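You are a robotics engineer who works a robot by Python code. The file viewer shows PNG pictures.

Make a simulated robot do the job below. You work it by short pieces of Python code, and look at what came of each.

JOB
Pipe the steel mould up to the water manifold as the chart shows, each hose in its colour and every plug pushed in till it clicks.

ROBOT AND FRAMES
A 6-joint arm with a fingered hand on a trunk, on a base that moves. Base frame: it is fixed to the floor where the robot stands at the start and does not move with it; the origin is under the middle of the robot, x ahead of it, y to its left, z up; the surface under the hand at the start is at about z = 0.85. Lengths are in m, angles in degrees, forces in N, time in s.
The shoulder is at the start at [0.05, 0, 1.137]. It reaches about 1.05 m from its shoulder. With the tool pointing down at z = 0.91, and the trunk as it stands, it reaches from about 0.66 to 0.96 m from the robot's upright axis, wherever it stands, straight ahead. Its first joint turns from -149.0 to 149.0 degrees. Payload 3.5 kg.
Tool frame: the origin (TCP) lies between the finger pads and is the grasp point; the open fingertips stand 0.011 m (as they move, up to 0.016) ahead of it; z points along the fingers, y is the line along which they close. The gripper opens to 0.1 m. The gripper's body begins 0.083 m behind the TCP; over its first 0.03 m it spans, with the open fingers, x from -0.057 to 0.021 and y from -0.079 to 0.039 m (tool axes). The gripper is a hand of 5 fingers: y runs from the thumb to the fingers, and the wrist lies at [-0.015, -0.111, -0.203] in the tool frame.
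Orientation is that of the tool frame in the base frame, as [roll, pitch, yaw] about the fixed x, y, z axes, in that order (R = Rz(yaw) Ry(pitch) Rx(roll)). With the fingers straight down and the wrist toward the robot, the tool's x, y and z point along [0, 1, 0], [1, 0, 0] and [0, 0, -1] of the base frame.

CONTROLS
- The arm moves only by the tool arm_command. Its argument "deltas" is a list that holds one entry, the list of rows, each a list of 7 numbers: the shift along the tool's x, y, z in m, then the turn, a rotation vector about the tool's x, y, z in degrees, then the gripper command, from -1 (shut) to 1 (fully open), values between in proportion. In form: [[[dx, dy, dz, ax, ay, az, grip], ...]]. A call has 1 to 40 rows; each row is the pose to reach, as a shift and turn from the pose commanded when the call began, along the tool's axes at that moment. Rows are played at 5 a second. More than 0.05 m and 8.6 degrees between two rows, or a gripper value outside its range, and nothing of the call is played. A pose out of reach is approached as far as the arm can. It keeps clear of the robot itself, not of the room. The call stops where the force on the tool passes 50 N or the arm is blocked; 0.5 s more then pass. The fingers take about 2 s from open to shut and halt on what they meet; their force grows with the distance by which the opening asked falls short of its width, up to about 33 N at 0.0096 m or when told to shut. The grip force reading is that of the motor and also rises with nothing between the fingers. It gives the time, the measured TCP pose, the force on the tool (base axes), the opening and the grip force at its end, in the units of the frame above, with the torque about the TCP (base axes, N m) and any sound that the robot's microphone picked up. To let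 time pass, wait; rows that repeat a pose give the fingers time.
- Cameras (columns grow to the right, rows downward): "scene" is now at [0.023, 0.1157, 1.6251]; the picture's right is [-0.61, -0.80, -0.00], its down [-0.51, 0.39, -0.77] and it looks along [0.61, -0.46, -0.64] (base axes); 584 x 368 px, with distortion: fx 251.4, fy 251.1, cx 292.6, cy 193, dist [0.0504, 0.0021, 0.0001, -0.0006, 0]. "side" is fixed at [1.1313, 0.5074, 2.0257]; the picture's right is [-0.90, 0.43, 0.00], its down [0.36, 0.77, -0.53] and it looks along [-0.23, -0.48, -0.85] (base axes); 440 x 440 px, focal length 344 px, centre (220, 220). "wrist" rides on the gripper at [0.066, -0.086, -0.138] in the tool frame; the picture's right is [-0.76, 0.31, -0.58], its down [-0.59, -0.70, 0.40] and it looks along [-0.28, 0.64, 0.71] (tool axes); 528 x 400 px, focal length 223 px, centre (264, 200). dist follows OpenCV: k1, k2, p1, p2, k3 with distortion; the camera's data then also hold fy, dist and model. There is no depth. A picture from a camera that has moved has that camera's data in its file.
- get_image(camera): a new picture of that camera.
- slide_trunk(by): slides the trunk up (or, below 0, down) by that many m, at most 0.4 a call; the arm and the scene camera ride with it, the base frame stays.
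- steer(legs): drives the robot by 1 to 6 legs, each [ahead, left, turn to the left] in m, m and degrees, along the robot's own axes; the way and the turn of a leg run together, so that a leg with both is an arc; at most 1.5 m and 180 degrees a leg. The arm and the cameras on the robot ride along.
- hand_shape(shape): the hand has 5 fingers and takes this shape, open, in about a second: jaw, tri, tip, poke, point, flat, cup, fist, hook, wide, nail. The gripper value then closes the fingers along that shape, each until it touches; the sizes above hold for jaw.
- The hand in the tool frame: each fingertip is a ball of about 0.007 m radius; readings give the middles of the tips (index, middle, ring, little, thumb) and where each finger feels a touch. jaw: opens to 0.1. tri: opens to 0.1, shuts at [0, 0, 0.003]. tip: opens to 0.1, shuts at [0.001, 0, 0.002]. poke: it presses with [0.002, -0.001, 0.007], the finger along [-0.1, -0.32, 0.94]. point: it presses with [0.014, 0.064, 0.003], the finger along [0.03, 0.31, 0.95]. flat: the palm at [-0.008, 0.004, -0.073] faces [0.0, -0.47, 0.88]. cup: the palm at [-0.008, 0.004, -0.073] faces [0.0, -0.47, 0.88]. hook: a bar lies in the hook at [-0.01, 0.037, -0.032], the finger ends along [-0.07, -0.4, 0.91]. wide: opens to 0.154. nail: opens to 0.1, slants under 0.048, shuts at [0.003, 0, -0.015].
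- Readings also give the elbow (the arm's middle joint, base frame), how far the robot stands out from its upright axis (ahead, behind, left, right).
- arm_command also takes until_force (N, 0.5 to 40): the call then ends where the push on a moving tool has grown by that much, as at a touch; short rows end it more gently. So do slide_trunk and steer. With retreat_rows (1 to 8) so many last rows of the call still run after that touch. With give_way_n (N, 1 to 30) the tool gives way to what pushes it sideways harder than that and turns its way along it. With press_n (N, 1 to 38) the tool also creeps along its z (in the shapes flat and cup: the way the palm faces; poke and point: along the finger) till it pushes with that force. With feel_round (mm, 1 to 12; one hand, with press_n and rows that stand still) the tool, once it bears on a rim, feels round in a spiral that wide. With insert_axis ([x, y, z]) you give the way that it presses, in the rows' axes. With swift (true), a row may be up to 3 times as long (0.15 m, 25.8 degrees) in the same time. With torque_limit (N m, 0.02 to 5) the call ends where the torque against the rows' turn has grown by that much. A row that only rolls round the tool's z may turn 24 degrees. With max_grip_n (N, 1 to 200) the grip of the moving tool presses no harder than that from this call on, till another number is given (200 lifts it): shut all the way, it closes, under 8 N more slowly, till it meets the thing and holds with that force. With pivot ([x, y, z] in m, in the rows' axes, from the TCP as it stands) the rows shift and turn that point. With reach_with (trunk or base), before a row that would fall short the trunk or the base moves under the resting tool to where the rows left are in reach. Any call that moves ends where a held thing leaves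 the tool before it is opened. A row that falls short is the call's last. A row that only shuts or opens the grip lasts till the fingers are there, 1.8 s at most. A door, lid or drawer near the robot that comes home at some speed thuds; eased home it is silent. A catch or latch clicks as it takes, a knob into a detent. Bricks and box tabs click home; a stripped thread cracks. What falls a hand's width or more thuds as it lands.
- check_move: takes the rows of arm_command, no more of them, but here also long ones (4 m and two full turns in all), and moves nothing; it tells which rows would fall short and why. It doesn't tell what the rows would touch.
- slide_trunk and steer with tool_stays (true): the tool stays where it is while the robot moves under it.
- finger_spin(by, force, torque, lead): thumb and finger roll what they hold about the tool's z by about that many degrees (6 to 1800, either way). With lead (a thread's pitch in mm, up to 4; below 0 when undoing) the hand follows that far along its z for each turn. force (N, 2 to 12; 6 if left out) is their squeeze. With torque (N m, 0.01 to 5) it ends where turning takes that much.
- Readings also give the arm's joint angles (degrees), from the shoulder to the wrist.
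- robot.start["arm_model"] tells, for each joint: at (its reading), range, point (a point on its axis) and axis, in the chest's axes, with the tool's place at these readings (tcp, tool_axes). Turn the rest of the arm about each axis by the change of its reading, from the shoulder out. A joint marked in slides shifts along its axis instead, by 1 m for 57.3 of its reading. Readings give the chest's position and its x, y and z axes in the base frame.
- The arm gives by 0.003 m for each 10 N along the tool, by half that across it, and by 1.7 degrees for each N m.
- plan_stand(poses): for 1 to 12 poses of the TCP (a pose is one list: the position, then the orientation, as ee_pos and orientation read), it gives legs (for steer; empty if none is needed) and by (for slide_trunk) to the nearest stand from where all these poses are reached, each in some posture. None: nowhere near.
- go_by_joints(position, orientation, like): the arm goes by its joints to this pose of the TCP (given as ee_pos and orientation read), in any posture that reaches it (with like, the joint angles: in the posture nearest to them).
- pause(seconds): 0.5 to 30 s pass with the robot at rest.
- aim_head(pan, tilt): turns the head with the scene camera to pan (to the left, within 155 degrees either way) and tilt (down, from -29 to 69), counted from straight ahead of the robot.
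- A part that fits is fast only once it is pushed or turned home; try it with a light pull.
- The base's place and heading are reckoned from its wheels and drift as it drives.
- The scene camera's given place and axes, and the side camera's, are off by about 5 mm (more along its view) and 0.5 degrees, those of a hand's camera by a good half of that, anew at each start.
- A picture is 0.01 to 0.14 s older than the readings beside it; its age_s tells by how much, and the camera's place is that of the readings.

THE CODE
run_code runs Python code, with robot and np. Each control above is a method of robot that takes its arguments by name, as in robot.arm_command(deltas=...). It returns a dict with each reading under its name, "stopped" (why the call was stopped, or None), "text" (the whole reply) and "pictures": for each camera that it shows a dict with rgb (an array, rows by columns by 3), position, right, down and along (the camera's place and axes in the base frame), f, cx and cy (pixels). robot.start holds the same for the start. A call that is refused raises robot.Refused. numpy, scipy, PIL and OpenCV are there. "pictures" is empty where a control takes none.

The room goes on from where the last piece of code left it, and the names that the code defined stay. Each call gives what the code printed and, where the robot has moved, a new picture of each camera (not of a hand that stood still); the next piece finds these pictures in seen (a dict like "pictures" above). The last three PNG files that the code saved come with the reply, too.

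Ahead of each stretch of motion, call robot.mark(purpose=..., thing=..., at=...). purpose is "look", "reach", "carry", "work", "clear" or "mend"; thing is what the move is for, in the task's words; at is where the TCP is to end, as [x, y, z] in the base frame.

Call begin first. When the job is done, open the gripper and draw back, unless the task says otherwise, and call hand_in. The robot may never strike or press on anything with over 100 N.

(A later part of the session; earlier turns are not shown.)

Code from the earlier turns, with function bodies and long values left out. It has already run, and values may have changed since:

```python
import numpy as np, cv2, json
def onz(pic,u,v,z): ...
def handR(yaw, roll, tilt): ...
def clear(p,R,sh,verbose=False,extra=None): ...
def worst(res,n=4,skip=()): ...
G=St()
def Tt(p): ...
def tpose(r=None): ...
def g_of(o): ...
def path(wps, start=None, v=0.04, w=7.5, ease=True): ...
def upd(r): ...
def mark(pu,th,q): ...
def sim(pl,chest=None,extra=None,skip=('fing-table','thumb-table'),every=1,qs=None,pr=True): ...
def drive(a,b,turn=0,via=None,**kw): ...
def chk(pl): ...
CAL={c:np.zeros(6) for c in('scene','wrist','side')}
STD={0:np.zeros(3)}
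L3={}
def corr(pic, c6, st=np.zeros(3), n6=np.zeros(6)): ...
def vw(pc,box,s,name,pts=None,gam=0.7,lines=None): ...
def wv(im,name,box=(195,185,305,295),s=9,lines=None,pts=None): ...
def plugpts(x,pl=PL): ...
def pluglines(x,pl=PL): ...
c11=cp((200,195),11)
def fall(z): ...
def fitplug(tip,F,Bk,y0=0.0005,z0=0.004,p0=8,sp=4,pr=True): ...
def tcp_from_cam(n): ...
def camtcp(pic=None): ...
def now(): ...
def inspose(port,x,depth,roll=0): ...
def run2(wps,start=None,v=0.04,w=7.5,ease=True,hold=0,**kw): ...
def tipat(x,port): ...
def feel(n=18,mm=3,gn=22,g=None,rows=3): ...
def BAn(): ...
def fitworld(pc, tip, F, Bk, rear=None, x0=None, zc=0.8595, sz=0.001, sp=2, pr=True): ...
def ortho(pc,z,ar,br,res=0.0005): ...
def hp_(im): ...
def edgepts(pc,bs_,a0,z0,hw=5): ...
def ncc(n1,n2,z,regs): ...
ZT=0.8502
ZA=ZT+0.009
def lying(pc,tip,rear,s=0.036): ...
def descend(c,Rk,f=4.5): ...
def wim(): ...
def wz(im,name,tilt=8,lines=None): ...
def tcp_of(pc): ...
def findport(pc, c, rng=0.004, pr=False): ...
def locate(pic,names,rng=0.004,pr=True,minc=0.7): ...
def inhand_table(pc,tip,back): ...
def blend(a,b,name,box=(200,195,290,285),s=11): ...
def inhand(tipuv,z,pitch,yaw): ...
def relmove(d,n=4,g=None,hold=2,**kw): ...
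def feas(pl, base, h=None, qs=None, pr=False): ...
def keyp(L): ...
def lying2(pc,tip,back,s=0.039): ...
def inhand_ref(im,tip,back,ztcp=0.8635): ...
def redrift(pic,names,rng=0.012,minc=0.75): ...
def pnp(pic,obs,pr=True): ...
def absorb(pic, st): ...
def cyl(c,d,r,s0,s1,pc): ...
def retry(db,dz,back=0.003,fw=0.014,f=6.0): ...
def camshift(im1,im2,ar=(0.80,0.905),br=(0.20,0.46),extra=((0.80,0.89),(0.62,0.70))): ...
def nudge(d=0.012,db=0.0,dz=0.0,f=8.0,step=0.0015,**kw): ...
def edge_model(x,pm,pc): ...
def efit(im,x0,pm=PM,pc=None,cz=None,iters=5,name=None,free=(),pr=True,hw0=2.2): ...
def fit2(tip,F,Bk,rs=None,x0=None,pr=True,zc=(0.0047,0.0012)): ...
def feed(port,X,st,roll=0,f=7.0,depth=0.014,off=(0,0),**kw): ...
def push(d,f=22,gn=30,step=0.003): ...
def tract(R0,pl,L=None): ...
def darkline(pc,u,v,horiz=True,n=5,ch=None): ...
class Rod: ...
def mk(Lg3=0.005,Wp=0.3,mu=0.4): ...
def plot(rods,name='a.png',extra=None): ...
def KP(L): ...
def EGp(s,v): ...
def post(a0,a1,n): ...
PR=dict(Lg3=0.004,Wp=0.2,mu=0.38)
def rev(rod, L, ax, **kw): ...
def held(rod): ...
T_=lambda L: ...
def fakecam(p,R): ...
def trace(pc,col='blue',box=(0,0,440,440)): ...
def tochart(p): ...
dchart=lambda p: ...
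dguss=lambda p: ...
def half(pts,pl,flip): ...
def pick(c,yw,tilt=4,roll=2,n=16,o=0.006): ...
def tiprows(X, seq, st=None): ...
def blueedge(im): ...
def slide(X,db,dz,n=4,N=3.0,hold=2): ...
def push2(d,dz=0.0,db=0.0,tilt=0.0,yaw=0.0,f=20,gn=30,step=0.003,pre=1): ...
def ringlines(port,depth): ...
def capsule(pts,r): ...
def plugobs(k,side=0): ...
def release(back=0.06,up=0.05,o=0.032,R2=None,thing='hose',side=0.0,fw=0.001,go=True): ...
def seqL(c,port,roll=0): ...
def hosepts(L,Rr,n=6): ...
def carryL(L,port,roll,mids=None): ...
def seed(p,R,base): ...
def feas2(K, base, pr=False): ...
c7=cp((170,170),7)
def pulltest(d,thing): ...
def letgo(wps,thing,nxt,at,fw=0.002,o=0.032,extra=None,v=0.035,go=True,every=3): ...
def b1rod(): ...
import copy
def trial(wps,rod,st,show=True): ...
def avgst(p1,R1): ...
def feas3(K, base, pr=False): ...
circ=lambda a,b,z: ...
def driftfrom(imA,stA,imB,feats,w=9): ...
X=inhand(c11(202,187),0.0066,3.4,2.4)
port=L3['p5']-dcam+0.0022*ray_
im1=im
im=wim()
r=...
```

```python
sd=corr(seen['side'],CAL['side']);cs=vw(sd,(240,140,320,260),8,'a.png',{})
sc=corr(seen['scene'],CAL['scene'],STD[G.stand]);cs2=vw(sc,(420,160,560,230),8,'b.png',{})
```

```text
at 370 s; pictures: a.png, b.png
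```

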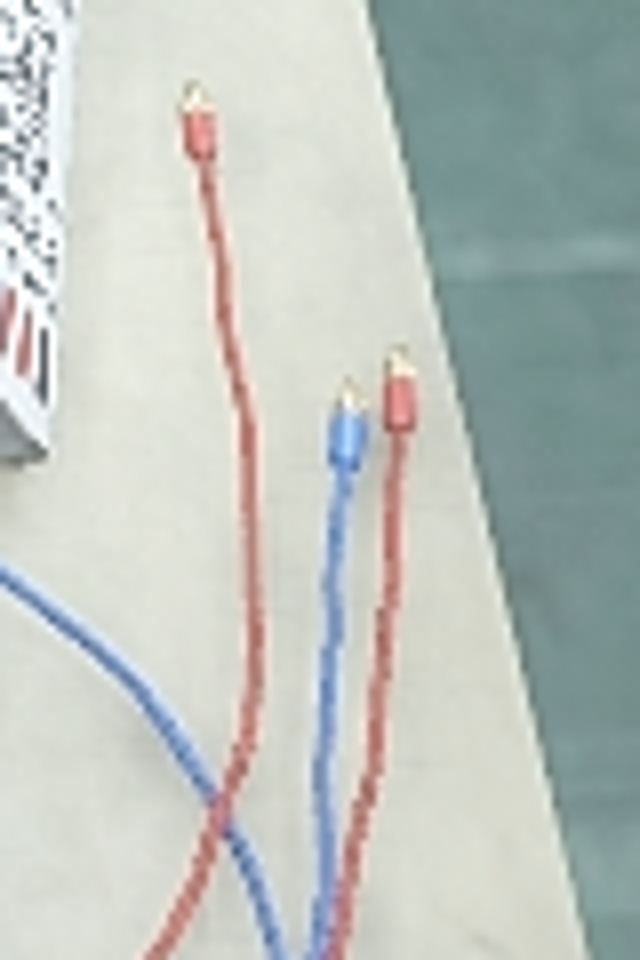

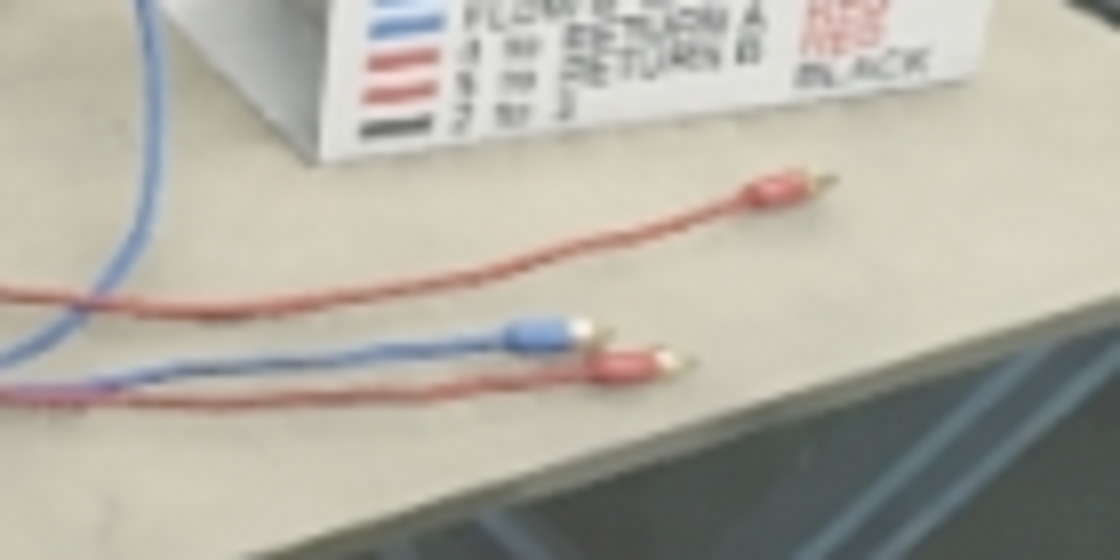

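```python
TL={}
for nm,t,b in(('r1',(193,82),(202,165)),('b2',(352,380),(345,474)),('r2',(402,345),(399,435))):
    T=onz(sd,*cs(*t),ZA);Bk=onz(sd,*cs(*b),ZA);d=T-Bk;TL[nm]=(T,np.degrees(np.arctan2(d[1],d[0])));print(nm,T,Bk,TL[nm][1])
for nm,t,b in(('r1',(836,178),(745,196)),('b2',(612,333),(503,340)),('r2',(694,362),(590,370))):
    T=onz(sc,*cs2(*t),ZA);Bk=onz(sc,*cs2(*b),ZA);d=T-Bk;print(nm,T,Bk,np.degrees(np.arctan2(d[1],d[0])))
def seqR(nm,port,roll):
    T,y=TL[nm];c=T-0.038*np.array([np.cos(np.radians(y)),np.sin(np.radians(y)),0]);port=L3[port]
    return keyp([([c[0],c[1],0.89],(y,2,4)),([c[0],c[1],0.863],(y,2,4)),([c[0]+0.02,c[1]+0.03,0.95],(y+15,2,10)),([0.66,0.5*(c[1]+port[1])+0.06,0.99],(-45,2,12)),([0.76,port[1],port[2]+0.04],(-12,roll,14)),(port+[-0.09,0,0.003],(0,roll,14)),(port+[-0.024,0,0.004],(0,roll,4)),(port+[-0.012,0,0.004],(0,roll,4))])
Ks=[seqR('r1','RA',0),seqR('r2','RB',0),seqR('b2','FA',0)]
for a in (0.0,0.05,0.10,0.15):
    for b in (0.1,0.2,0.3,0.4,0.5):
        ms=[feas3(K,(a,b,1.21))[0] for K in Ks]
        print(a,b,'slide',[m['slide'] for m in ms],'bend',[m['bend'] for m in ms],'j7',min(m['j7'] for m in ms),'j5',min(m['j5'] for m in ms))
```

```text
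r1 [ 0.5973 -0.2056  0.8592] [ 0.6007 -0.143   0.8592] -93.1189788797081
b2 [0.5418 0.012  0.8592] [0.5555 0.0723 0.8592] -102.80992562944384
r2 [ 0.5112 -0.0095  0.8592] [0.5232 0.0494 0.8592] -101.49258532894436
r1 [ 0.5998 -0.2127  0.8592] [ 0.6043 -0.1526  0.8592] -94.26929518728706
b2 [0.5434 0.0083 0.8592] [0.5574 0.0661 0.8592] -103.5841470428625
r2 [ 0.5137 -0.013   0.8592] [0.526  0.0419 0.8592] -102.61842445186072
0.0 0.1 slide [-4.226, -2.799, -3.229] bend [-1.184, -7.009, -7.91] j7 -16.027 j5 124.238
0.0 0.2 slide [-2.795, -2.004, -2.037] bend [0.501, -4.595, -5.902] j7 -6.409 j5 124.237
0.0 0.3 slide [-2.002, -1.879, -1.504] bend [2.29, -1.587, -3.255] j7 2.431 j5 124.286
0.0 0.4 slide [-4.487, -2.429, -1.651] bend [4.056, -0.06, -1.405] j7 10.263 j5 124.485
0.0 0.5 slide [-8.3, -3.632, -2.473] bend [5.723, 1.369, -0.128] j7 17.01 j5 123.776
0.05 0.1 slide [-1.528, -0.018, -0.475] bend [-0.123, -6.452, -7.433] j7 -15.416 j5 124.196
0.05 0.2 slide [-0.014, 0.825, 0.789] bend [1.679, -3.81, -5.249] j7 -5.185 j5 124.154
0.05 0.3 slide [0.827, 0.958, 1.356] bend [3.555, -0.52, -2.356] j7 4.121 j5 124.155
0.05 0.4 slide [-2.361, 0.374, 1.199] bend [5.369, 1.254, -0.245] j7 12.237 j5 124.423
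0.05 0.5 slide [-6.328, -0.901, 0.327] bend [7.05, 2.746, 1.111] j7 19.114 j5 123.662
0.1 0.1 slide [1.149, 1.75, 2.266] bend [1.103, -5.786, -6.867] j7 -14.709 j5 124.164
0.1 0.2 slide [2.756, 2.355, 3.611] bend [3.025, -2.873, -4.477] j7 -3.789 j5 124.005
0.1 0.3 slide [3.443, 3.791, 4.215] bend [4.977, 0.743, -1.296] j7 6.018 j5 124.005
0.1 0.4 slide [-0.315, 3.169, 4.048] bend [6.822, 2.768, 1.095] j7 14.413 j5 124.319
0.1 0.5 slide [-4.441, 1.815, 3.118] bend [8.499, 4.303, 2.518] j7 21.395 j5 123.556
0.15 0.1 slide [2.306, -1.088, 0.779] bend [1.178, -4.977, -6.188] j7 -13.896 j5 124.148
0.15 0.2 slide [1.542, -0.418, 1.193] bend [4.568, -1.737, -3.55] j7 -2.184 j5 123.832
0.15 0.3 slide [1.896, 1.394, 1.526] bend [6.578, 2.255, -0.032] j7 8.158 j5 123.832
0.15 0.4 slide [1.642, 2.515, 2.008] bend [8.43, 4.519, 2.65] j7 16.816 j5 124.137
0.15 0.5 slide [-2.649, 4.46, 3.558] bend [10.077, 6.062, 4.116] j7 23.869 j5 123.468
at 370 s; pictures: none, as the robot has not moved
```

```python
b0=Tt([*G.r['robot x, y, heading'][:2],0]);print(b0);tgt=np.array([0.15,0.365,0]);dv=tgt-b0
hov=np.array([0.595,-0.165,0.975]);pre=hov-dv;print(pre)
wps=[([0.83,0.618,1.025],handR(-4,0,8)),([0.70,0.55,1.03],handR(-45,1,6)),(pre,handR(-93,2,4))]
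pl,pl2=letgo(wps,'second red hose at port 5','first red hose (free plug)',[0.601,-0.171,0.863],go=False)
# clearance while riding along
worst_={}
for t in np.linspace(0,1,13):
    res,_=clear(pre+dv*t,handR(-93,2,4),b0+dv*t+[0.05,0,1.21])
    for k,v in res.items(): worst_[k]=min(worst_.get(k,9),v)
print(worst(worst_,4,()))
```

```text
[0.1208 0.9899 0.    ]
[0.5658 0.4599 0.975 ]
0 [0.899 0.62  0.967] [ 43.  87.  16. -34. -71.  74.] 0.0 [('fing-mould', 0.0081), ('thumb-mould', 0.0081)]
3 [0.89  0.62  0.974] [ 43.  87.  15. -34. -71.  74.] 0.0 [('fing-mould', 0.016), ('thumb-mould', 0.0164)]
6 [0.847 0.619 1.012] [ 44.  90.  13. -34. -73.  77.] 0.0 [('fing-mould', 0.0606), ('thumb-mould', 0.0609)]
9 [0.818 0.612 1.026] [ 45.  91.  12. -34. -75.  80.] 0.0 [('thumb-mould', 0.0893), ('fing-mould', 0.0911)]
12 [0.75  0.578 1.03 ] [ 49.  92.  11. -38. -87.  94.] 0.0 [('cam-mould', 0.1396), ('thumb-mould', 0.1419)]
15 [0.685 0.541 1.029] [ 53.  92.  12. -38. -98. 107.] 0.0 [('cam-mould', 0.1524), ('wrist-mould', 0.1877)]
18 [0.625 0.502 1.011] [  60.   90.   13.  -35. -106.  119.] 0.0 [('wrist-mould', 0.1998), ('palm-table', 0.2132)]
21 [0.572 0.465 0.979] [  66.   87.   14.  -31. -112.  132.] 0.0 [('palm-table', 0.1828), ('wrist-table', 0.2308)]
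22 [0.566 0.46  0.975] [  67.   87.   15.  -30. -113.  133.] 0.0 [('palm-table', 0.1784), ('wrist-table', 0.2262)]
worst [('fing-mould', 0.0081), ('thumb-mould', 0.0081), ('palm-mould', 0.0109), ('wrist-mould', 0.0629), ('cam-mould', 0.0819)]
every row is in reach
[('wrist-chart', 0.0847), ('cam-chart', 0.0881), ('thumb-chart', 0.0893), ('wrist-gusset', 0.1091)]
at 370 s; pictures: scene, wrist, side
```

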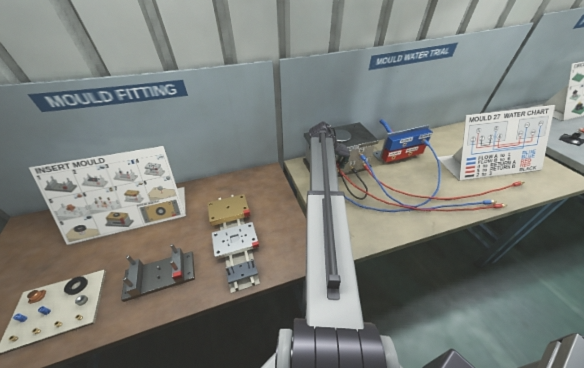

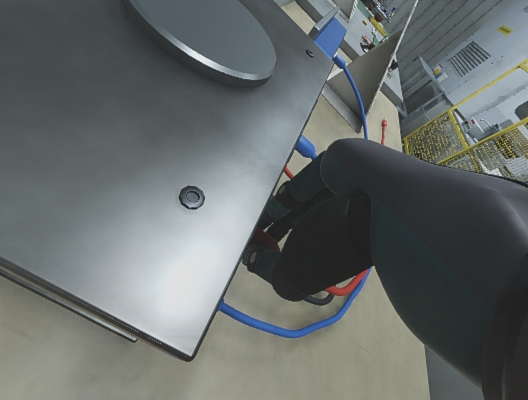

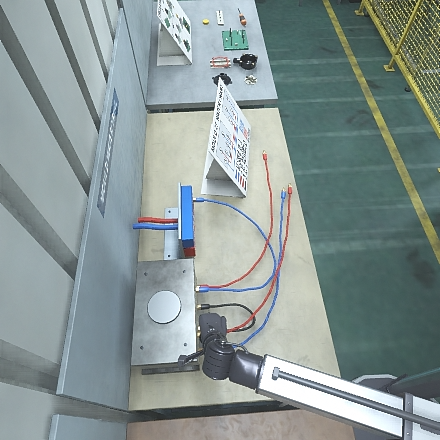

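```python
pre[2]=0.955
wps=[([0.83,0.618,1.025],handR(-4,0,8)),([0.70,0.55,1.02],handR(-45,0,6)),(pre,handR(-93,0,4))]
r=letgo(wps,'second red hose at port 5','first red hose (free plug)',[0.601,-0.171,0.863],every=9,o=0.032)
if r['stopped'] is None:
    r=drive(0.15,0.365);G.stand=8;STD[8]=STD[7].copy();im=wim();print(tpose()[0])
```

```text
0 [0.899 0.62  0.967] [ 43.  87.  16. -34. -71.  74.] 0.0 [('fing-mould', 0.0081), ('thumb-mould', 0.0081)]
9 [0.818 0.612 1.025] [ 45.  91.  12. -34. -75.  80.] 0.0 [('thumb-mould', 0.089), ('fing-mould', 0.0911)]
18 [0.625 0.502 0.995] [  60.   89.   13.  -34. -104.  120.] 0.0 [('palm-table', 0.197), ('wrist-mould', 0.2049)]
22 [0.566 0.46  0.955] [  67.   86.   14.  -29. -110.  134.] 0.0 [('palm-table', 0.1577), ('wrist-table', 0.2084)]
worst [('fing-mould', 0.0081), ('thumb-mould', 0.0081), ('palm-mould', 0.0109), ('wrist-mould', 0.0629), ('cam-mould', 0.0819)]
every row is in reach
t 371.9 stop None TCP(table) [0.8286 0.6177 1.0268] yaw/roll/tilt [-4.3  0.5  8.1] F [0.6 0.4 0.4] open 0.0336 gf 0.0 q [44.9, 91.1, 0.0, 11.6, -34.1, -73.1, 78.3]
   joints allow a turn about the tool's z of [70.0, -180.0]
t 375.4 stop None TCP(table) [0.5666 0.4584 0.9546] yaw/roll/tilt [-92.6  -0.2   4.1] F [0.  0.2 0.1] open 0.0336 gf 0.1 q [67.0, 85.7, 0.0, 14.4, -28.7, -109.9, 134.3]
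   joints allow a turn about the tool's z of [10.0, -270.0]
t 379.7 stop None TCP(table) [ 0.5896 -0.1625  0.9547] yaw/roll/tilt [-92.9  -0.2   4.1] F [ 0.5  0.2 -1.4] open 0.0336 gf 0.0 q [66.9, 85.8, 0.0, 14.4, -28.7, -110.0, 134.4]
base(table) [0.1451 0.3624 0.    ] [0.2576, 0.2797, -0.4] chest [0.1465 0.3656 1.2099]
[ 0.5896 -0.1625  0.9547]
at 380 s; pictures: scene, wrist, side
```

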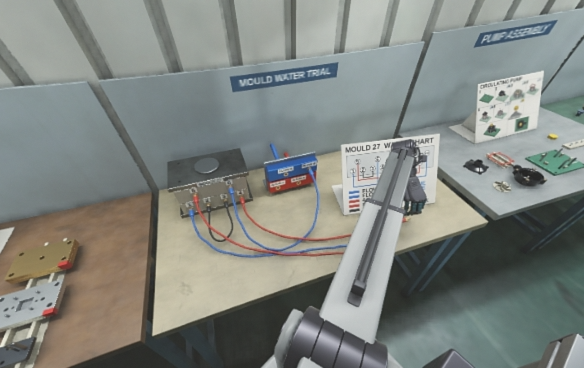

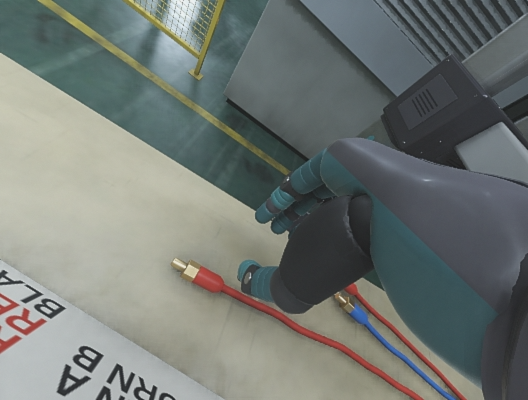

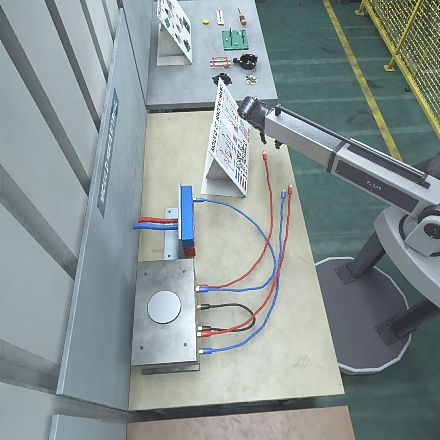

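```python
pc=corr(im,CAL['wrist'],STD[G.stand])
cv=vw(pc,(155,240,255,310),10,'a.png',{})
print(onz(pc,173,262,ZA),onz(pc,194,274,ZA),onz(pc,222,287,ZA))
print('chart edge',onz(pc,0,258,ZT),onz(pc,110,328,ZT),onz(pc,222,398,ZT),'table edge',onz(pc,10,57,ZT),onz(pc,250,208,ZT))
sc=corr(seen['scene'],CAL['scene'],STD[G.stand]);vw(sc,(160,135,330,225),7,'b.png',{k:L3[k] for k in('RA','RB','FA','mFL','mFR','pTR','pTL') if k in L3})
```

```text
[ 0.6015 -0.203   0.8592] [ 0.6029 -0.1792  0.8592] [ 0.6022 -0.1468  0.8592]
chart edge [ 0.6506 -0.3125  0.8502] [ 0.6662 -0.2192  0.8502] [ 0.6844 -0.1056  0.8502] table edge [ 0.4882 -0.4498  0.8502] [ 0.4889 -0.1486  0.8502]
at 380 s; pictures: a.png, b.png
```

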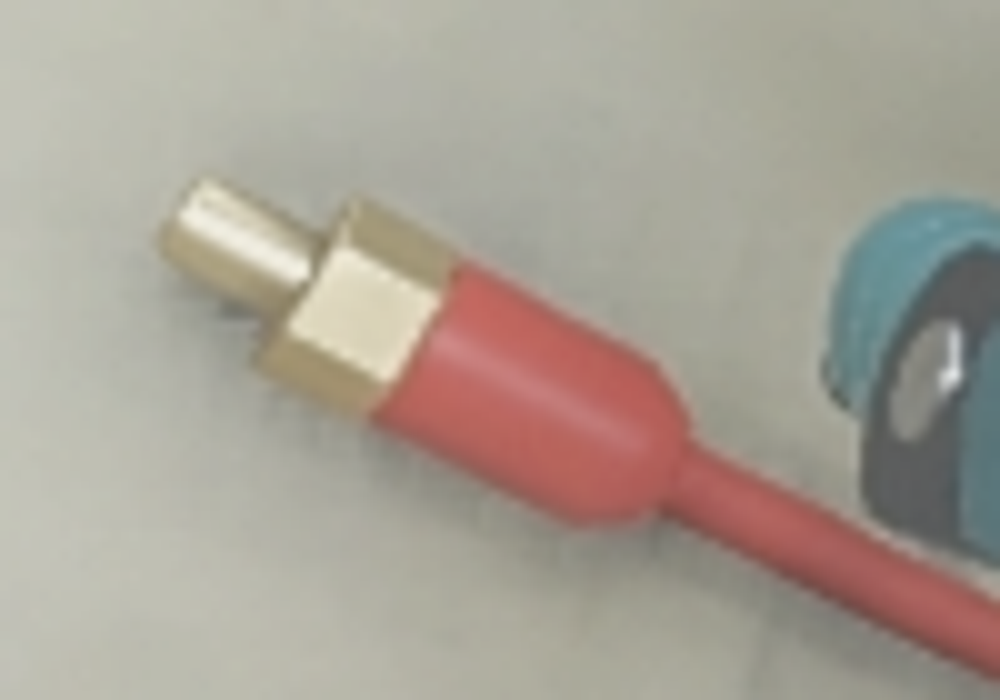

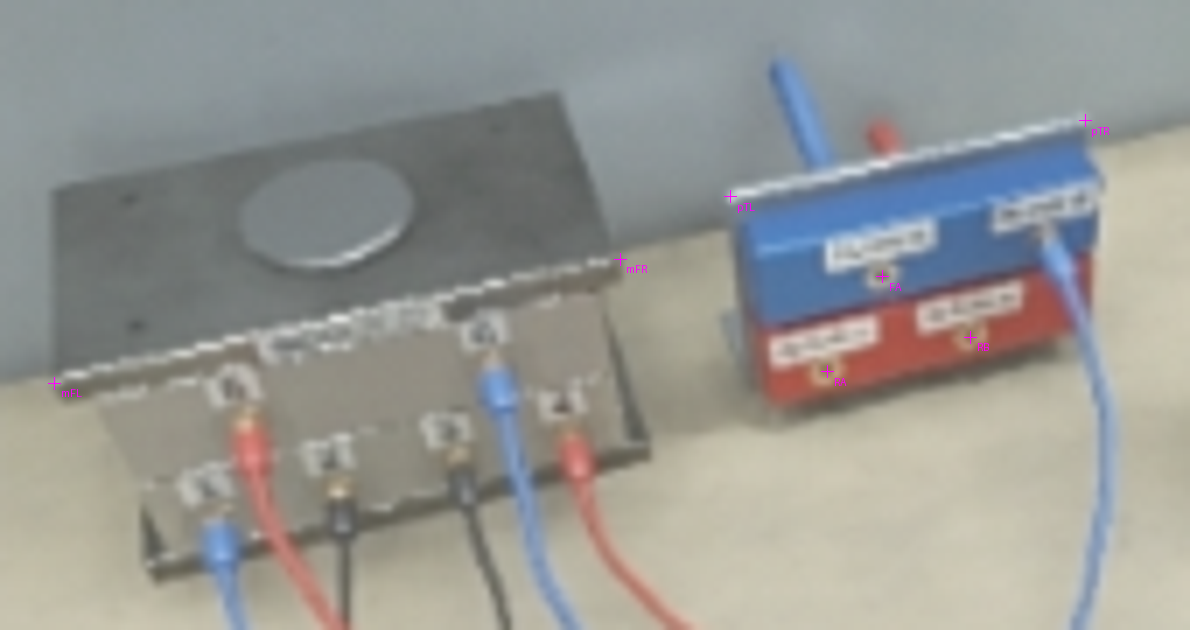

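```python
c,yw=lying2(pc,cv(181,205),cv(413,342),s=0.038);print(onz(pc,*cv(680,470),ZA))
yw=-92.5;st=now()
wps=[([c[0],c[1],0.887],handR(yw,1,4))]
pl=path(wps+[([c[0],c[1],0.863],handR(yw,1,4))],start=st,v=0.02);sim(pl,every=2);ok=chk(pl)
if ok:
    r=run2(wps,start=st,v=0.02);im=wim();wv(im,'a.png',box=(170,170,310,310),s=7)
```

```text
tip [ 0.6    -0.2043  0.8592] len 0.0267 yaw -94.1 grip [ 0.6027 -0.166   0.8592]
[ 0.6015 -0.1465  0.8592]
0 [ 0.591 -0.163  0.947] [  67.   85.   15.  -29. -110.  135.] 0.0 [('thumb-chart', 0.081), ('wrist-chart', 0.0827)]
2 [ 0.6   -0.165  0.915] [  66.   83.   15.  -29. -108.  136.] 0.0 [('thumb-chart', 0.0565), ('wrist-chart', 0.0567)]
4 [ 0.603 -0.166  0.882] [  66.   80.   16.  -28. -106.  137.] 0.0 [('wrist-chart', 0.0364), ('thumb-chart', 0.0375)]
6 [ 0.603 -0.166  0.863] [  66.   79.   16.  -28. -105.  138.] 0.0 [('wrist-chart', 0.0273), ('thumb-chart', 0.0284)]
worst [('wrist-chart', 0.0273), ('thumb-chart', 0.0284), ('cam-chart', 0.0293), ('arm-chart', 0.0551), ('palm-chart', 0.0613)]
every row is in reach
t 381.4 stop None TCP(table) [ 0.6031 -0.1665  0.8862] yaw/roll/tilt [-92.4   0.9   4.1] F [ 0.7 -0.2 -0.1] open 0.0336 gf 0.1 q [66.0, 80.5, 0.0, 15.7, -28.5, -106.2, 137.1]
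   joints allow a turn about the tool's z of [40.0, -300.0]
at 381 s; pictures: scene, wrist, side, a.png
```

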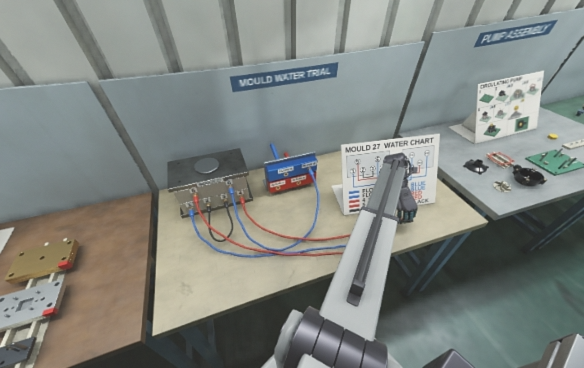

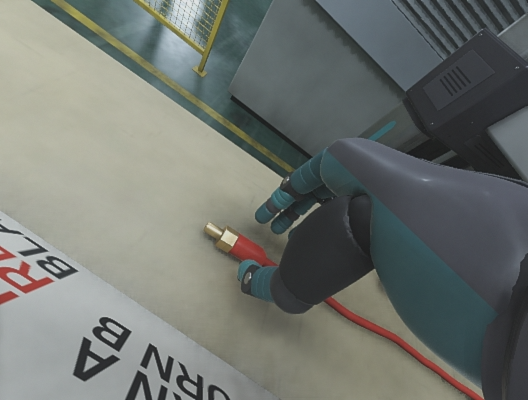

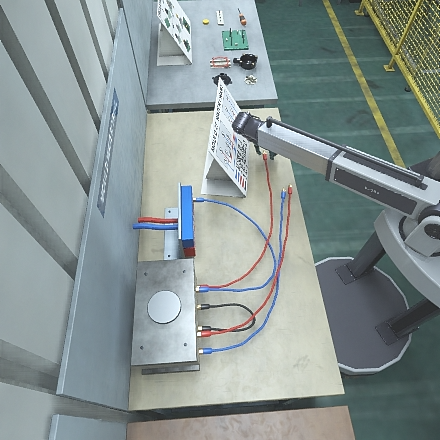

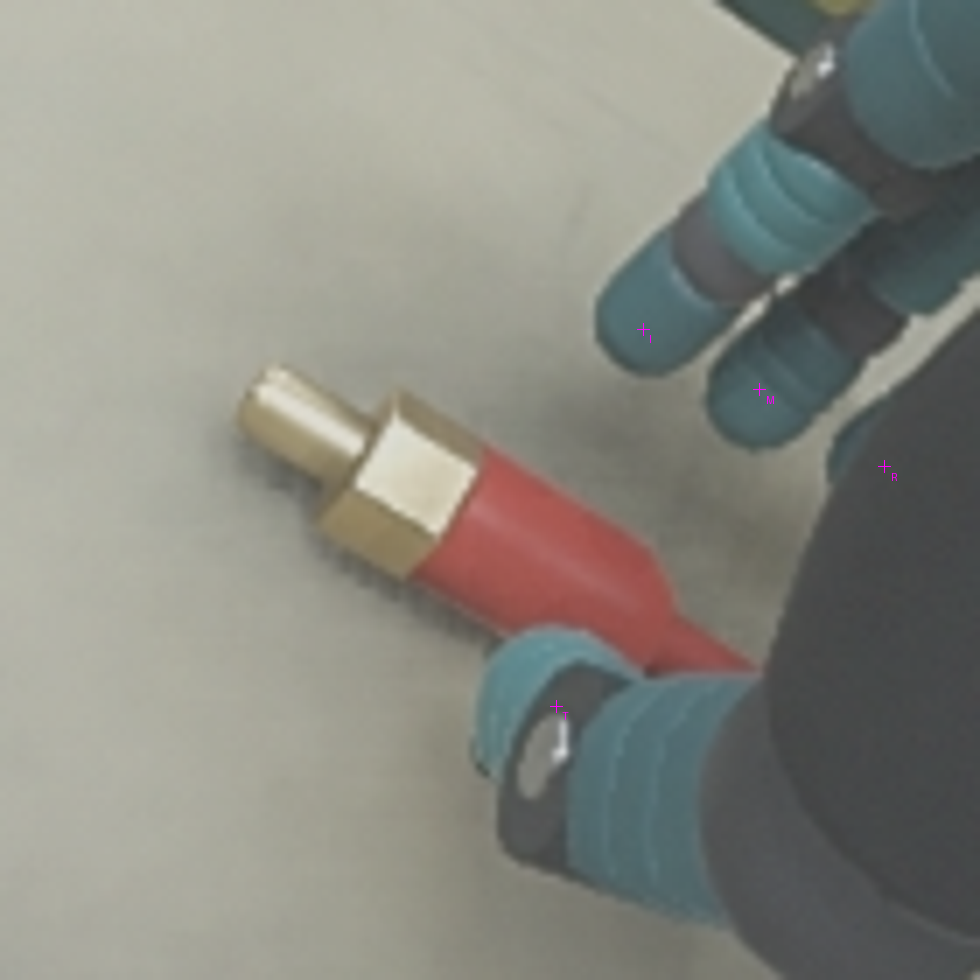

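```python
pc=corr(im,CAL['wrist'],STD[G.stand])
c,yw=lying2(pc,c7(254,390),c7(449,513),s=0.038);print(now()[0],onz(pc,*c7(667,636),ZA))
yw=yw+0.5
assert -97<yw<-88
im=pick(c,yw,roll=1.5);rs=[G.r];im0=im
```

```text
tip [ 0.599  -0.2047  0.8592] len 0.027 yaw -92.5 grip [ 0.6007 -0.1661  0.8592]
[ 0.6015 -0.1662  0.886 ] [ 0.5999 -0.1458  0.8592]
worst [('wrist-chart', 0.0274), ('cam-chart', 0.0291), ('thumb-chart', 0.0298), ('arm-chart', 0.0552), ('palm-chart', 0.062)]
t 383.4 stop stopped in row 6: the force on the tool changed by as much as was asked; the commanded pose now lies on the row's line, as far along as the tool got TCP(table) [ 0.6028 -0.1658  0.8633] yaw/roll/tilt [-92.4   1.4   3.9] F [ 1.1 -0.1  0. ] open 0.0335 gf 0.0 q [66.1, 78.7, 0.0, 16.0, -28.5, -105.0, 137.7]
   touch [None, None, None, None, [0.0033, -0.0267, 0.0121]]
   joints allow a turn about the tool's z of [40.0, -300.0]
   stopped in row 6 the force on the tool changed by as much as was asked; the commanded pose now lies on the row's line, as far along as the tool got
t 384.8 stop None TCP(table) [ 0.6028 -0.1659  0.8633] yaw/roll/tilt [-92.4   1.4   3.9] F [-0.6  1.  -1. ] open 0.0147 gf 16.0 q [66.1, 78.7, 0.0, 16.0, -28.5, -105.0, 137.7]
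   mean force [-0.01, -0.05, 0.3]
   touch [[0.0059, 0.0104, 0.0032], [-0.0111, 0.0099, 0.0038], None, None, [0.0, -0.0081, 0.0024]]
   joints allow a turn about the tool's z of [40.0, -300.0]
tips [[0.006, 0.0138, 0.0038], [-0.0112, 0.0149, 0.0035], [-0.0278, 0.0112, 0.0014], [-0.042, 0.01, -0.0113], [0.0002, -0.0132, 0.002]]
[[0.0059, 0.0104, 0.0032], [-0.0111, 0.0099, 0.0038], None, None, [0.0, -0.0081, 0.0024]]
at 385 s; pictures: scene, wrist, side, a.png
```

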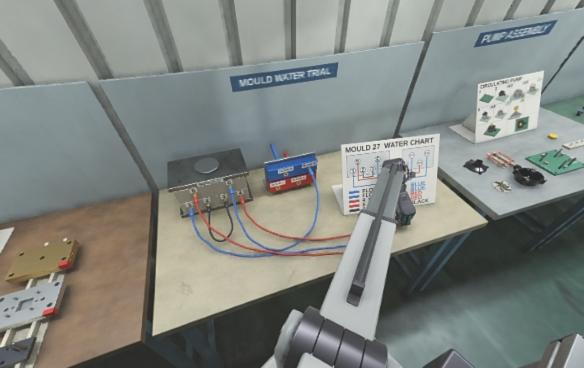

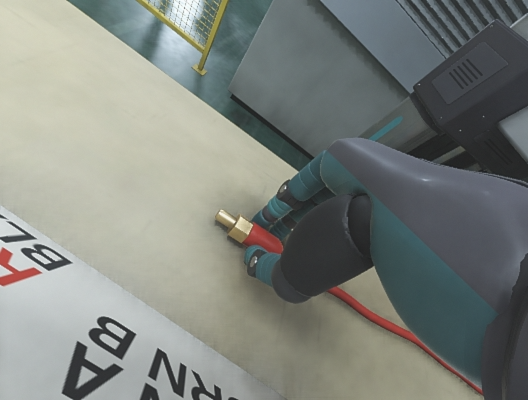

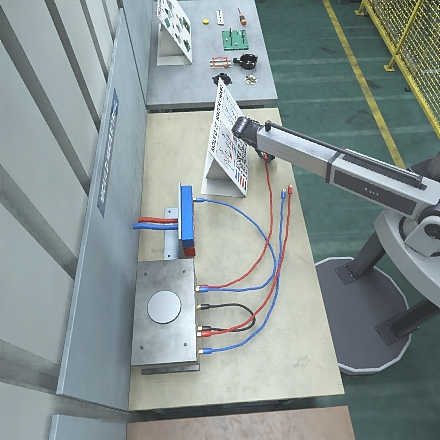

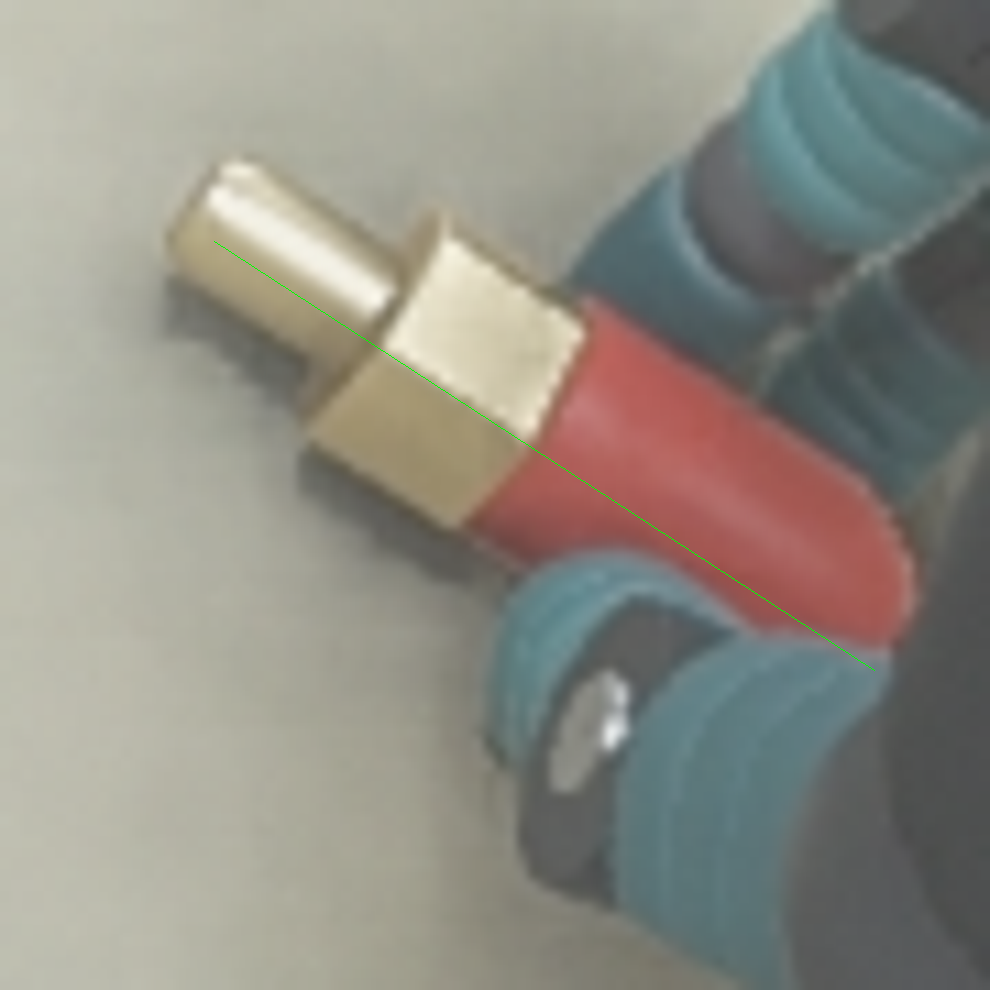

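```python
Xr=inhand_ref(im,c11(197,198),c11(525,412))
x=fit2(np.array(c11(197,198)),T_([(443,210),(447,237),(385,350),(303,437)]),T_([(587,330),(529,445),(455,528)]),rs)
def fixedrod(pts,portk):
    P=L3[portk];r=Rod(pts+[P+[-0.043,0,0],P+[0.014,0,0]],**PR);r.end=np.array([P+[-0.043,0,0],P+[0.014,0,0]]);return r
r1pts=[[0.603,-0.147,0.859],[0.603,-0.02,0.854],[0.612,0.12,0.854],[0.64,0.25,0.86],[0.70,0.36,0.856],[0.79,0.43,0.875]]
st=now();ROLL=0;X=Xr;port=L3['RA'].copy();pe,Re=inspose(port,X,0.014,ROLL)
wps=[([0.598,-0.155,0.90],handR(-90,0,8)),([0.60,-0.03,0.98],handR(-68,-2,14)),([0.655,0.14,1.01],handR(-38,-2,16)),([0.75,0.25,0.975],handR(-12,0,15)),([0.835,0.2765,0.90],handR(0,ROLL,14))]
sn=trial(wps,fixedrod(r1pts,'p4'),st);plot(sn)
pl=path(wps,start=st,v=0.03,w=6);sim(pl+[(pe,Re,0)],every=3,extra={'FB':plugobs('FB',1)});ok=chk(pl+[(pe,Re,0),(pe+[0.012,0,0],Re,0)])
```

```text
in hand [ 0.038   0.0023  0.0069  3.8771 -0.128   0.    ]
tip [0.0377 0.0025 0.0077] pitch,yaw,roll [ 5.6  1.5 49.8] centre [0.0015 0.004 ] cost 6.7 sig [0.0008 1.1393 0.744 ]
4 [ 0.598 -0.116  0.94 ] amin 0.577 zmax 0.928 M [-0.021 -0.003  0.001]
8 [ 0.602 -0.009  0.986] amin 0.521 zmax 0.971 M [-0.022 -0.009  0.008]
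12 [0.636 0.1   1.007] amin 0.496 zmax 0.991 M [-0.017 -0.013  0.013]
16 [0.692 0.197 1.001] amin 0.496 zmax 0.985 M [-0.011 -0.013  0.017]
20 [0.77  0.26  0.962] amin 0.521 zmax 0.947 M [-0.005 -0.014  0.016]
24 [0.835 0.276 0.9  ] amin 0.548 zmax 0.896 M [-0.001 -0.007  0.007]
amin low 0.49353768235347295
0 [ 0.599 -0.163  0.877] [  66.   80.   15.  -29. -104.  137.] 0.0 [('wrist-chart', 0.0392), ('thumb-chart', 0.0393)]
3 [ 0.598 -0.116  0.94 ] [  62.   84.   11.  -33. -101.  133.] 0.0 [('thumb-chart', 0.0814), ('cam-chart', 0.087)]
6 [ 0.6   -0.035  0.979] [ 55.  87.   6. -36. -97. 128.] 0.0 [('thumb-chart', 0.1163), ('cam-chart', 0.1265)]
9 [0.615 0.045 0.999] [ 47.  88.   2. -37. -94. 124.] 0.0 [('thumb-chart', 0.1302), ('cam-chart', 0.1497)]
12 [0.648 0.125 1.01 ] [ 37.  89.   0. -38. -92. 120.] 0.0 [('thumb-FB', 0.1306), ('fing-chart', 0.1439)]
15 [0.692 0.197 1.001] [ 28.  88.   0. -39. -88. 116.] 0.0 [('fing-FB', 0.1053), ('thumb-FB', 0.109)]
18 [0.751 0.25  0.975] [ 22.  85.   2. -40. -81. 111.] 0.0 [('fing-FB', 0.0796), ('thumb-FB', 0.1138)]
21 [0.811 0.274 0.925] [ 21.  81.   5. -40. -74. 108.] 0.0 [('fing-FB', 0.0697), ('cam-mould', 0.0896)]
24 [0.901 0.279 0.9  ] [ 21.  81.  12. -38. -80.  98.] 0.0 [('palm-manif', 0.0061), ('thumb-manif', 0.0063)]
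worst [('palm-manif', 0.0061), ('thumb-manif', 0.0063), ('fing-manif', 0.008), ('cam-mould', 0.0212), ('wrist-manif', 0.0273)]
every row is in reach
at 385 s; pictures: scene, wrist, side, a.png
```

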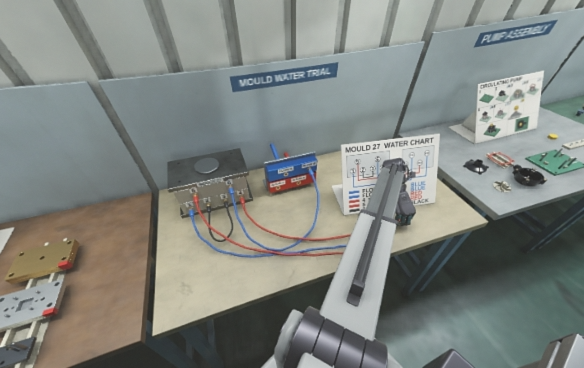

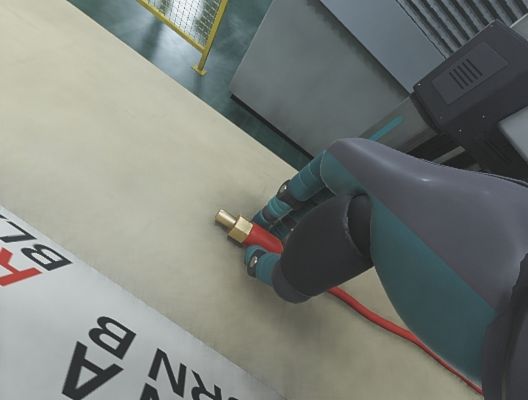

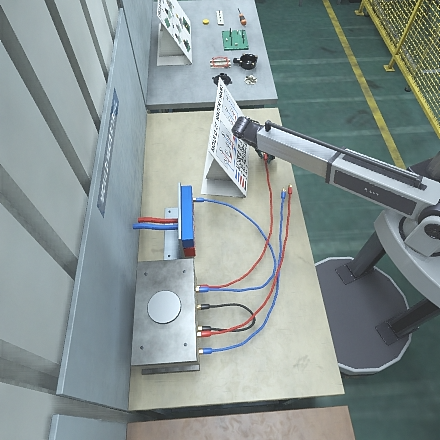

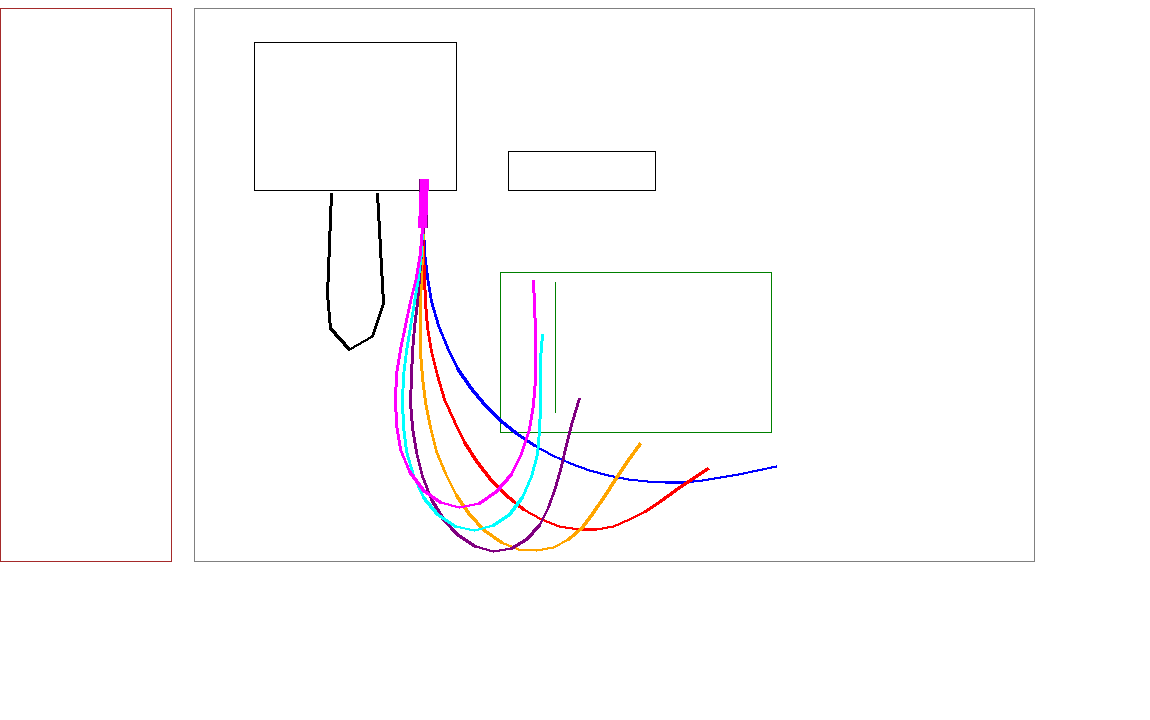

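```python
def trial2(wps,rod,st,lim=0.635):
    pl=[(st[0],st[1],0)]+path(wps,start=st,v=0.03,w=6);rod.follow([pl[0]]*2,pitch=4,sub=3);snaps=[]
    for i in range(1,len(pl)):
        rod.follow(pl[i-1:i+1],pitch=4,sub=1);lo=rod.X[rod.X[:,2]<0.872];q=lo[np.argmin(lo[:,0])] if len(lo) else None
        if i%3==0 or i==len(pl)-1: snaps.append(copy.deepcopy(rod));Mt=pl[i][1].T@rod.M;print(i,pl[i][0].round(3),'amin',rod.X[:,0].min().round(3),'low front pt',None if q is None else q.round(3),'M(tool)',Mt.round(3))
    return snaps
for wps in ([([0.598,-0.155,0.90],handR(-90,0,8)),([0.62,-0.06,1.04],handR(-76,-2,22)),([0.72,0.09,1.14],handR(-48,-2,28)),([0.815,0.23,1.08],handR(-15,0,24)),([0.83,0.272,0.97],handR(-3,0,17)),([0.835,0.2765,0.90],handR(0,ROLL,14))],):
    sn=trial2(wps,fixedrod(r1pts,'p4'),st);plot(sn)
    pl=path(wps,start=st,v=0.03,w=6);sim(pl+[(pe,Re,0)],every=3,extra={'FB':plugobs('FB',1)});ok=chk(pl+[(pe,Re,0),(pe+[0.012,0,0],Re,0)])
```

```text
3 [ 0.599 -0.142  0.929] amin 0.595 low front pt [0.597 0.049 0.87 ] M(tool) [ 0.     0.019 -0.001]
6 [ 0.61  -0.094  1.002] amin 0.582 low front pt [0.587 0.159 0.866] M(tool) [ 0.     0.025 -0.005]
9 [ 0.629 -0.039  1.06 ] amin 0.57 low front pt [0.578 0.205 0.869] M(tool) [ 0.001  0.028 -0.009]
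12 [0.67  0.022 1.114] amin 0.572 low front pt [0.592 0.268 0.862] M(tool) [ 0.001  0.029 -0.014]
15 [0.718 0.087 1.14 ] amin 0.575 low front pt [0.588 0.277 0.869] M(tool) [ 0.001  0.026 -0.019]
18 [0.769 0.159 1.124] amin 0.571 low front pt [0.578 0.298 0.869] M(tool) [ 0.002  0.02  -0.023]
21 [0.812 0.223 1.086] amin 0.57 low front pt [0.574 0.315 0.865] M(tool) [ 0.002  0.015 -0.025]
24 [0.826 0.261 1.018] amin 0.558 low front pt [0.558 0.321 0.861] M(tool) [ 0.002  0.014 -0.026]
27 [0.833 0.275 0.932] amin 0.548 low front pt [0.548 0.346 0.853] M(tool) [ 0.002  0.012 -0.023]
29 [0.835 0.276 0.9  ] amin 0.547 low front pt [0.547 0.351 0.853] M(tool) [ 0.001  0.008 -0.021]
0 [ 0.599 -0.162  0.876] [  66.   80.   15.  -29. -104.  137.] 0.0 [('thumb-chart', 0.0391), ('wrist-chart', 0.0391)]
3 [ 0.602 -0.128  0.954] [  62.   85.   11.  -34. -102.  136.] 0.0 [('thumb-chart', 0.0833), ('cam-chart', 0.0924)]
6 [ 0.615 -0.076  1.023] [  56.   90.    8.  -38. -101.  136.] 0.0 [('thumb-chart', 0.1166), ('cam-chart', 0.1331)]
9 [ 0.64  -0.019  1.079] [  50.   95.    6.  -41. -100.  132.] 0.0 [('thumb-chart', 0.1355), ('thumb-gusset', 0.1458)]
12 [0.686 0.044 1.127] [  42.  100.    5.  -43. -100.  127.] 0.0 [('thumb-chart', 0.1312), ('fing-chart', 0.1543)]
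15 [0.734 0.11  1.138] [ 34. 101.   5. -44. -96. 123.] 0.0 [('fing-chart', 0.1331), ('thumb-chart', 0.1345)]
18 [0.786 0.183 1.113] [ 27.  98.   5. -43. -90. 117.] 0.0 [('fing-chart', 0.1422), ('fing-FB', 0.1523)]
21 [0.818 0.237 1.071] [ 23.  94.   5. -41. -82. 111.] 0.0 [('thumb-manif', 0.1068), ('fing-manif', 0.1118)]
24 [0.828 0.269 0.988] [ 21.  87.   5. -40. -76. 107.] 0.0 [('fing-manif', 0.0817), ('thumb-manif', 0.0829)]
27 [0.834 0.276 0.91 ] [ 21.  79.   6. -40. -71. 106.] 0.0 [('cam-mould', 0.0664), ('fing-FB', 0.0703)]
29 [0.901 0.279 0.9  ] [ 21.  81.  12. -38. -80.  98.] 0.0 [('palm-manif', 0.0061), ('thumb-manif', 0.0063)]
worst [('palm-manif', 0.0061), ('thumb-manif', 0.0063), ('fing-manif', 0.008), ('cam-mould', 0.0212), ('wrist-manif', 0.0273)]
every row is in reach
at 385 s; pictures: scene, wrist, side, a.png
```

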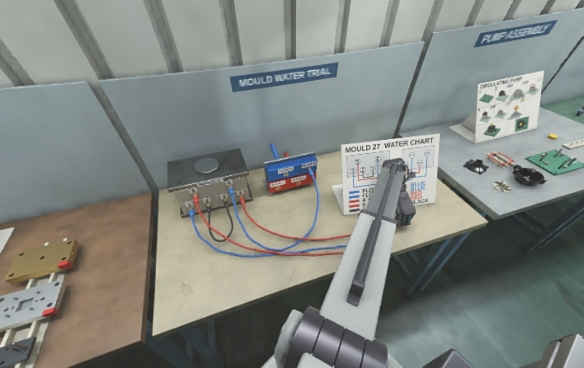

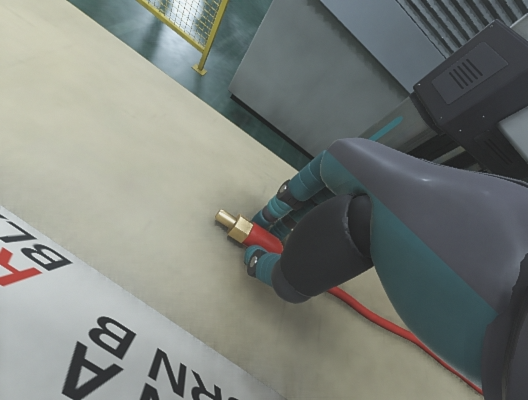

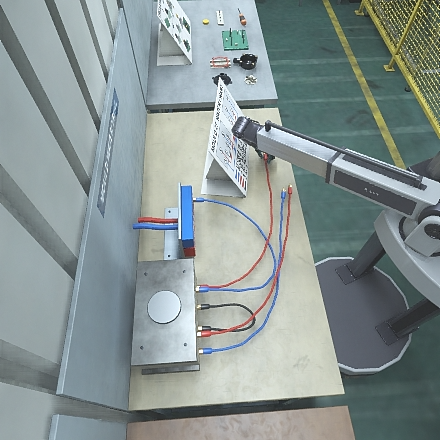

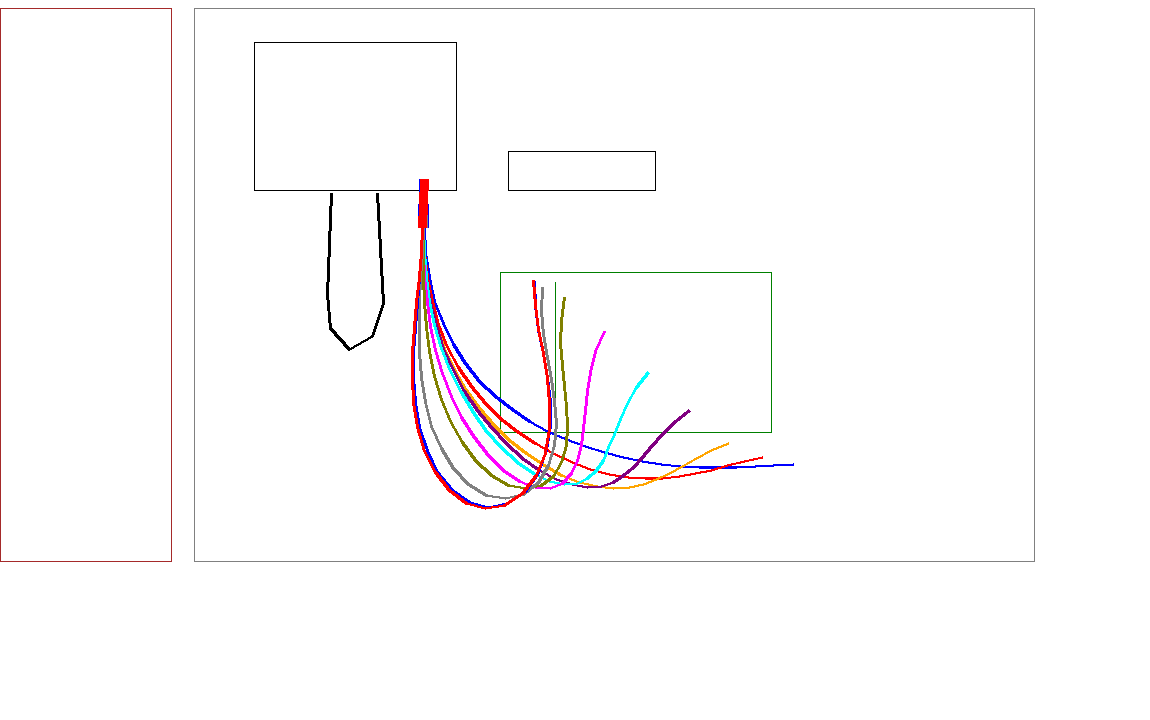

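```python
wps=[([0.598,-0.155,0.90],handR(-90,0,8)),([0.62,-0.06,1.04],handR(-76,-2,25)),([0.72,0.09,1.135],handR(-50,-2,32)),([0.815,0.23,1.08],handR(-18,0,26)),([0.83,0.272,0.97],handR(-4,0,18)),([0.835,0.2775,0.90],handR(0,ROLL,14))]
pl=path(wps,start=st,v=0.03,w=6);sim(pl,pr=False,extra={'FB':plugobs('FB',1)});ok=chk(pl)
if ok:
    mark('carry','first red hose plug to RETURN A',pe);r=run2(wps,start=st,v=0.03,w=6,hold=2);rs=[r];im=wim();wz(im,'a.png',tilt=5);blend(im0,im,'b.png')
```

```text
worst [('wrist-chart', 0.039), ('thumb-chart', 0.039), ('cam-chart', 0.0406), ('cam-mould', 0.0589), ('arm-chart', 0.0668)]
every row is in reach
t 391.8 stop None TCP(table) [0.8364 0.277  0.8968] yaw/roll/tilt [ 0.1  0.2 13.9] F [-0.3 -0.6  0.2] open 0.0144 gf 15.8 q [20.8, 78.2, 0.0, 6.4, -40.1, -69.9, 106.3]
   mean force [-0.28, -0.48, -0.08]
   touch [[0.0065, 0.0096, 0.0036], [-0.0115, 0.0097, 0.003], None, None, [-0.0002, -0.0076, 0.0017]]
   joints allow a turn about the tool's z of [90.0, -60.0]
at 392 s; pictures: scene, wrist, side, a.png, b.png
```

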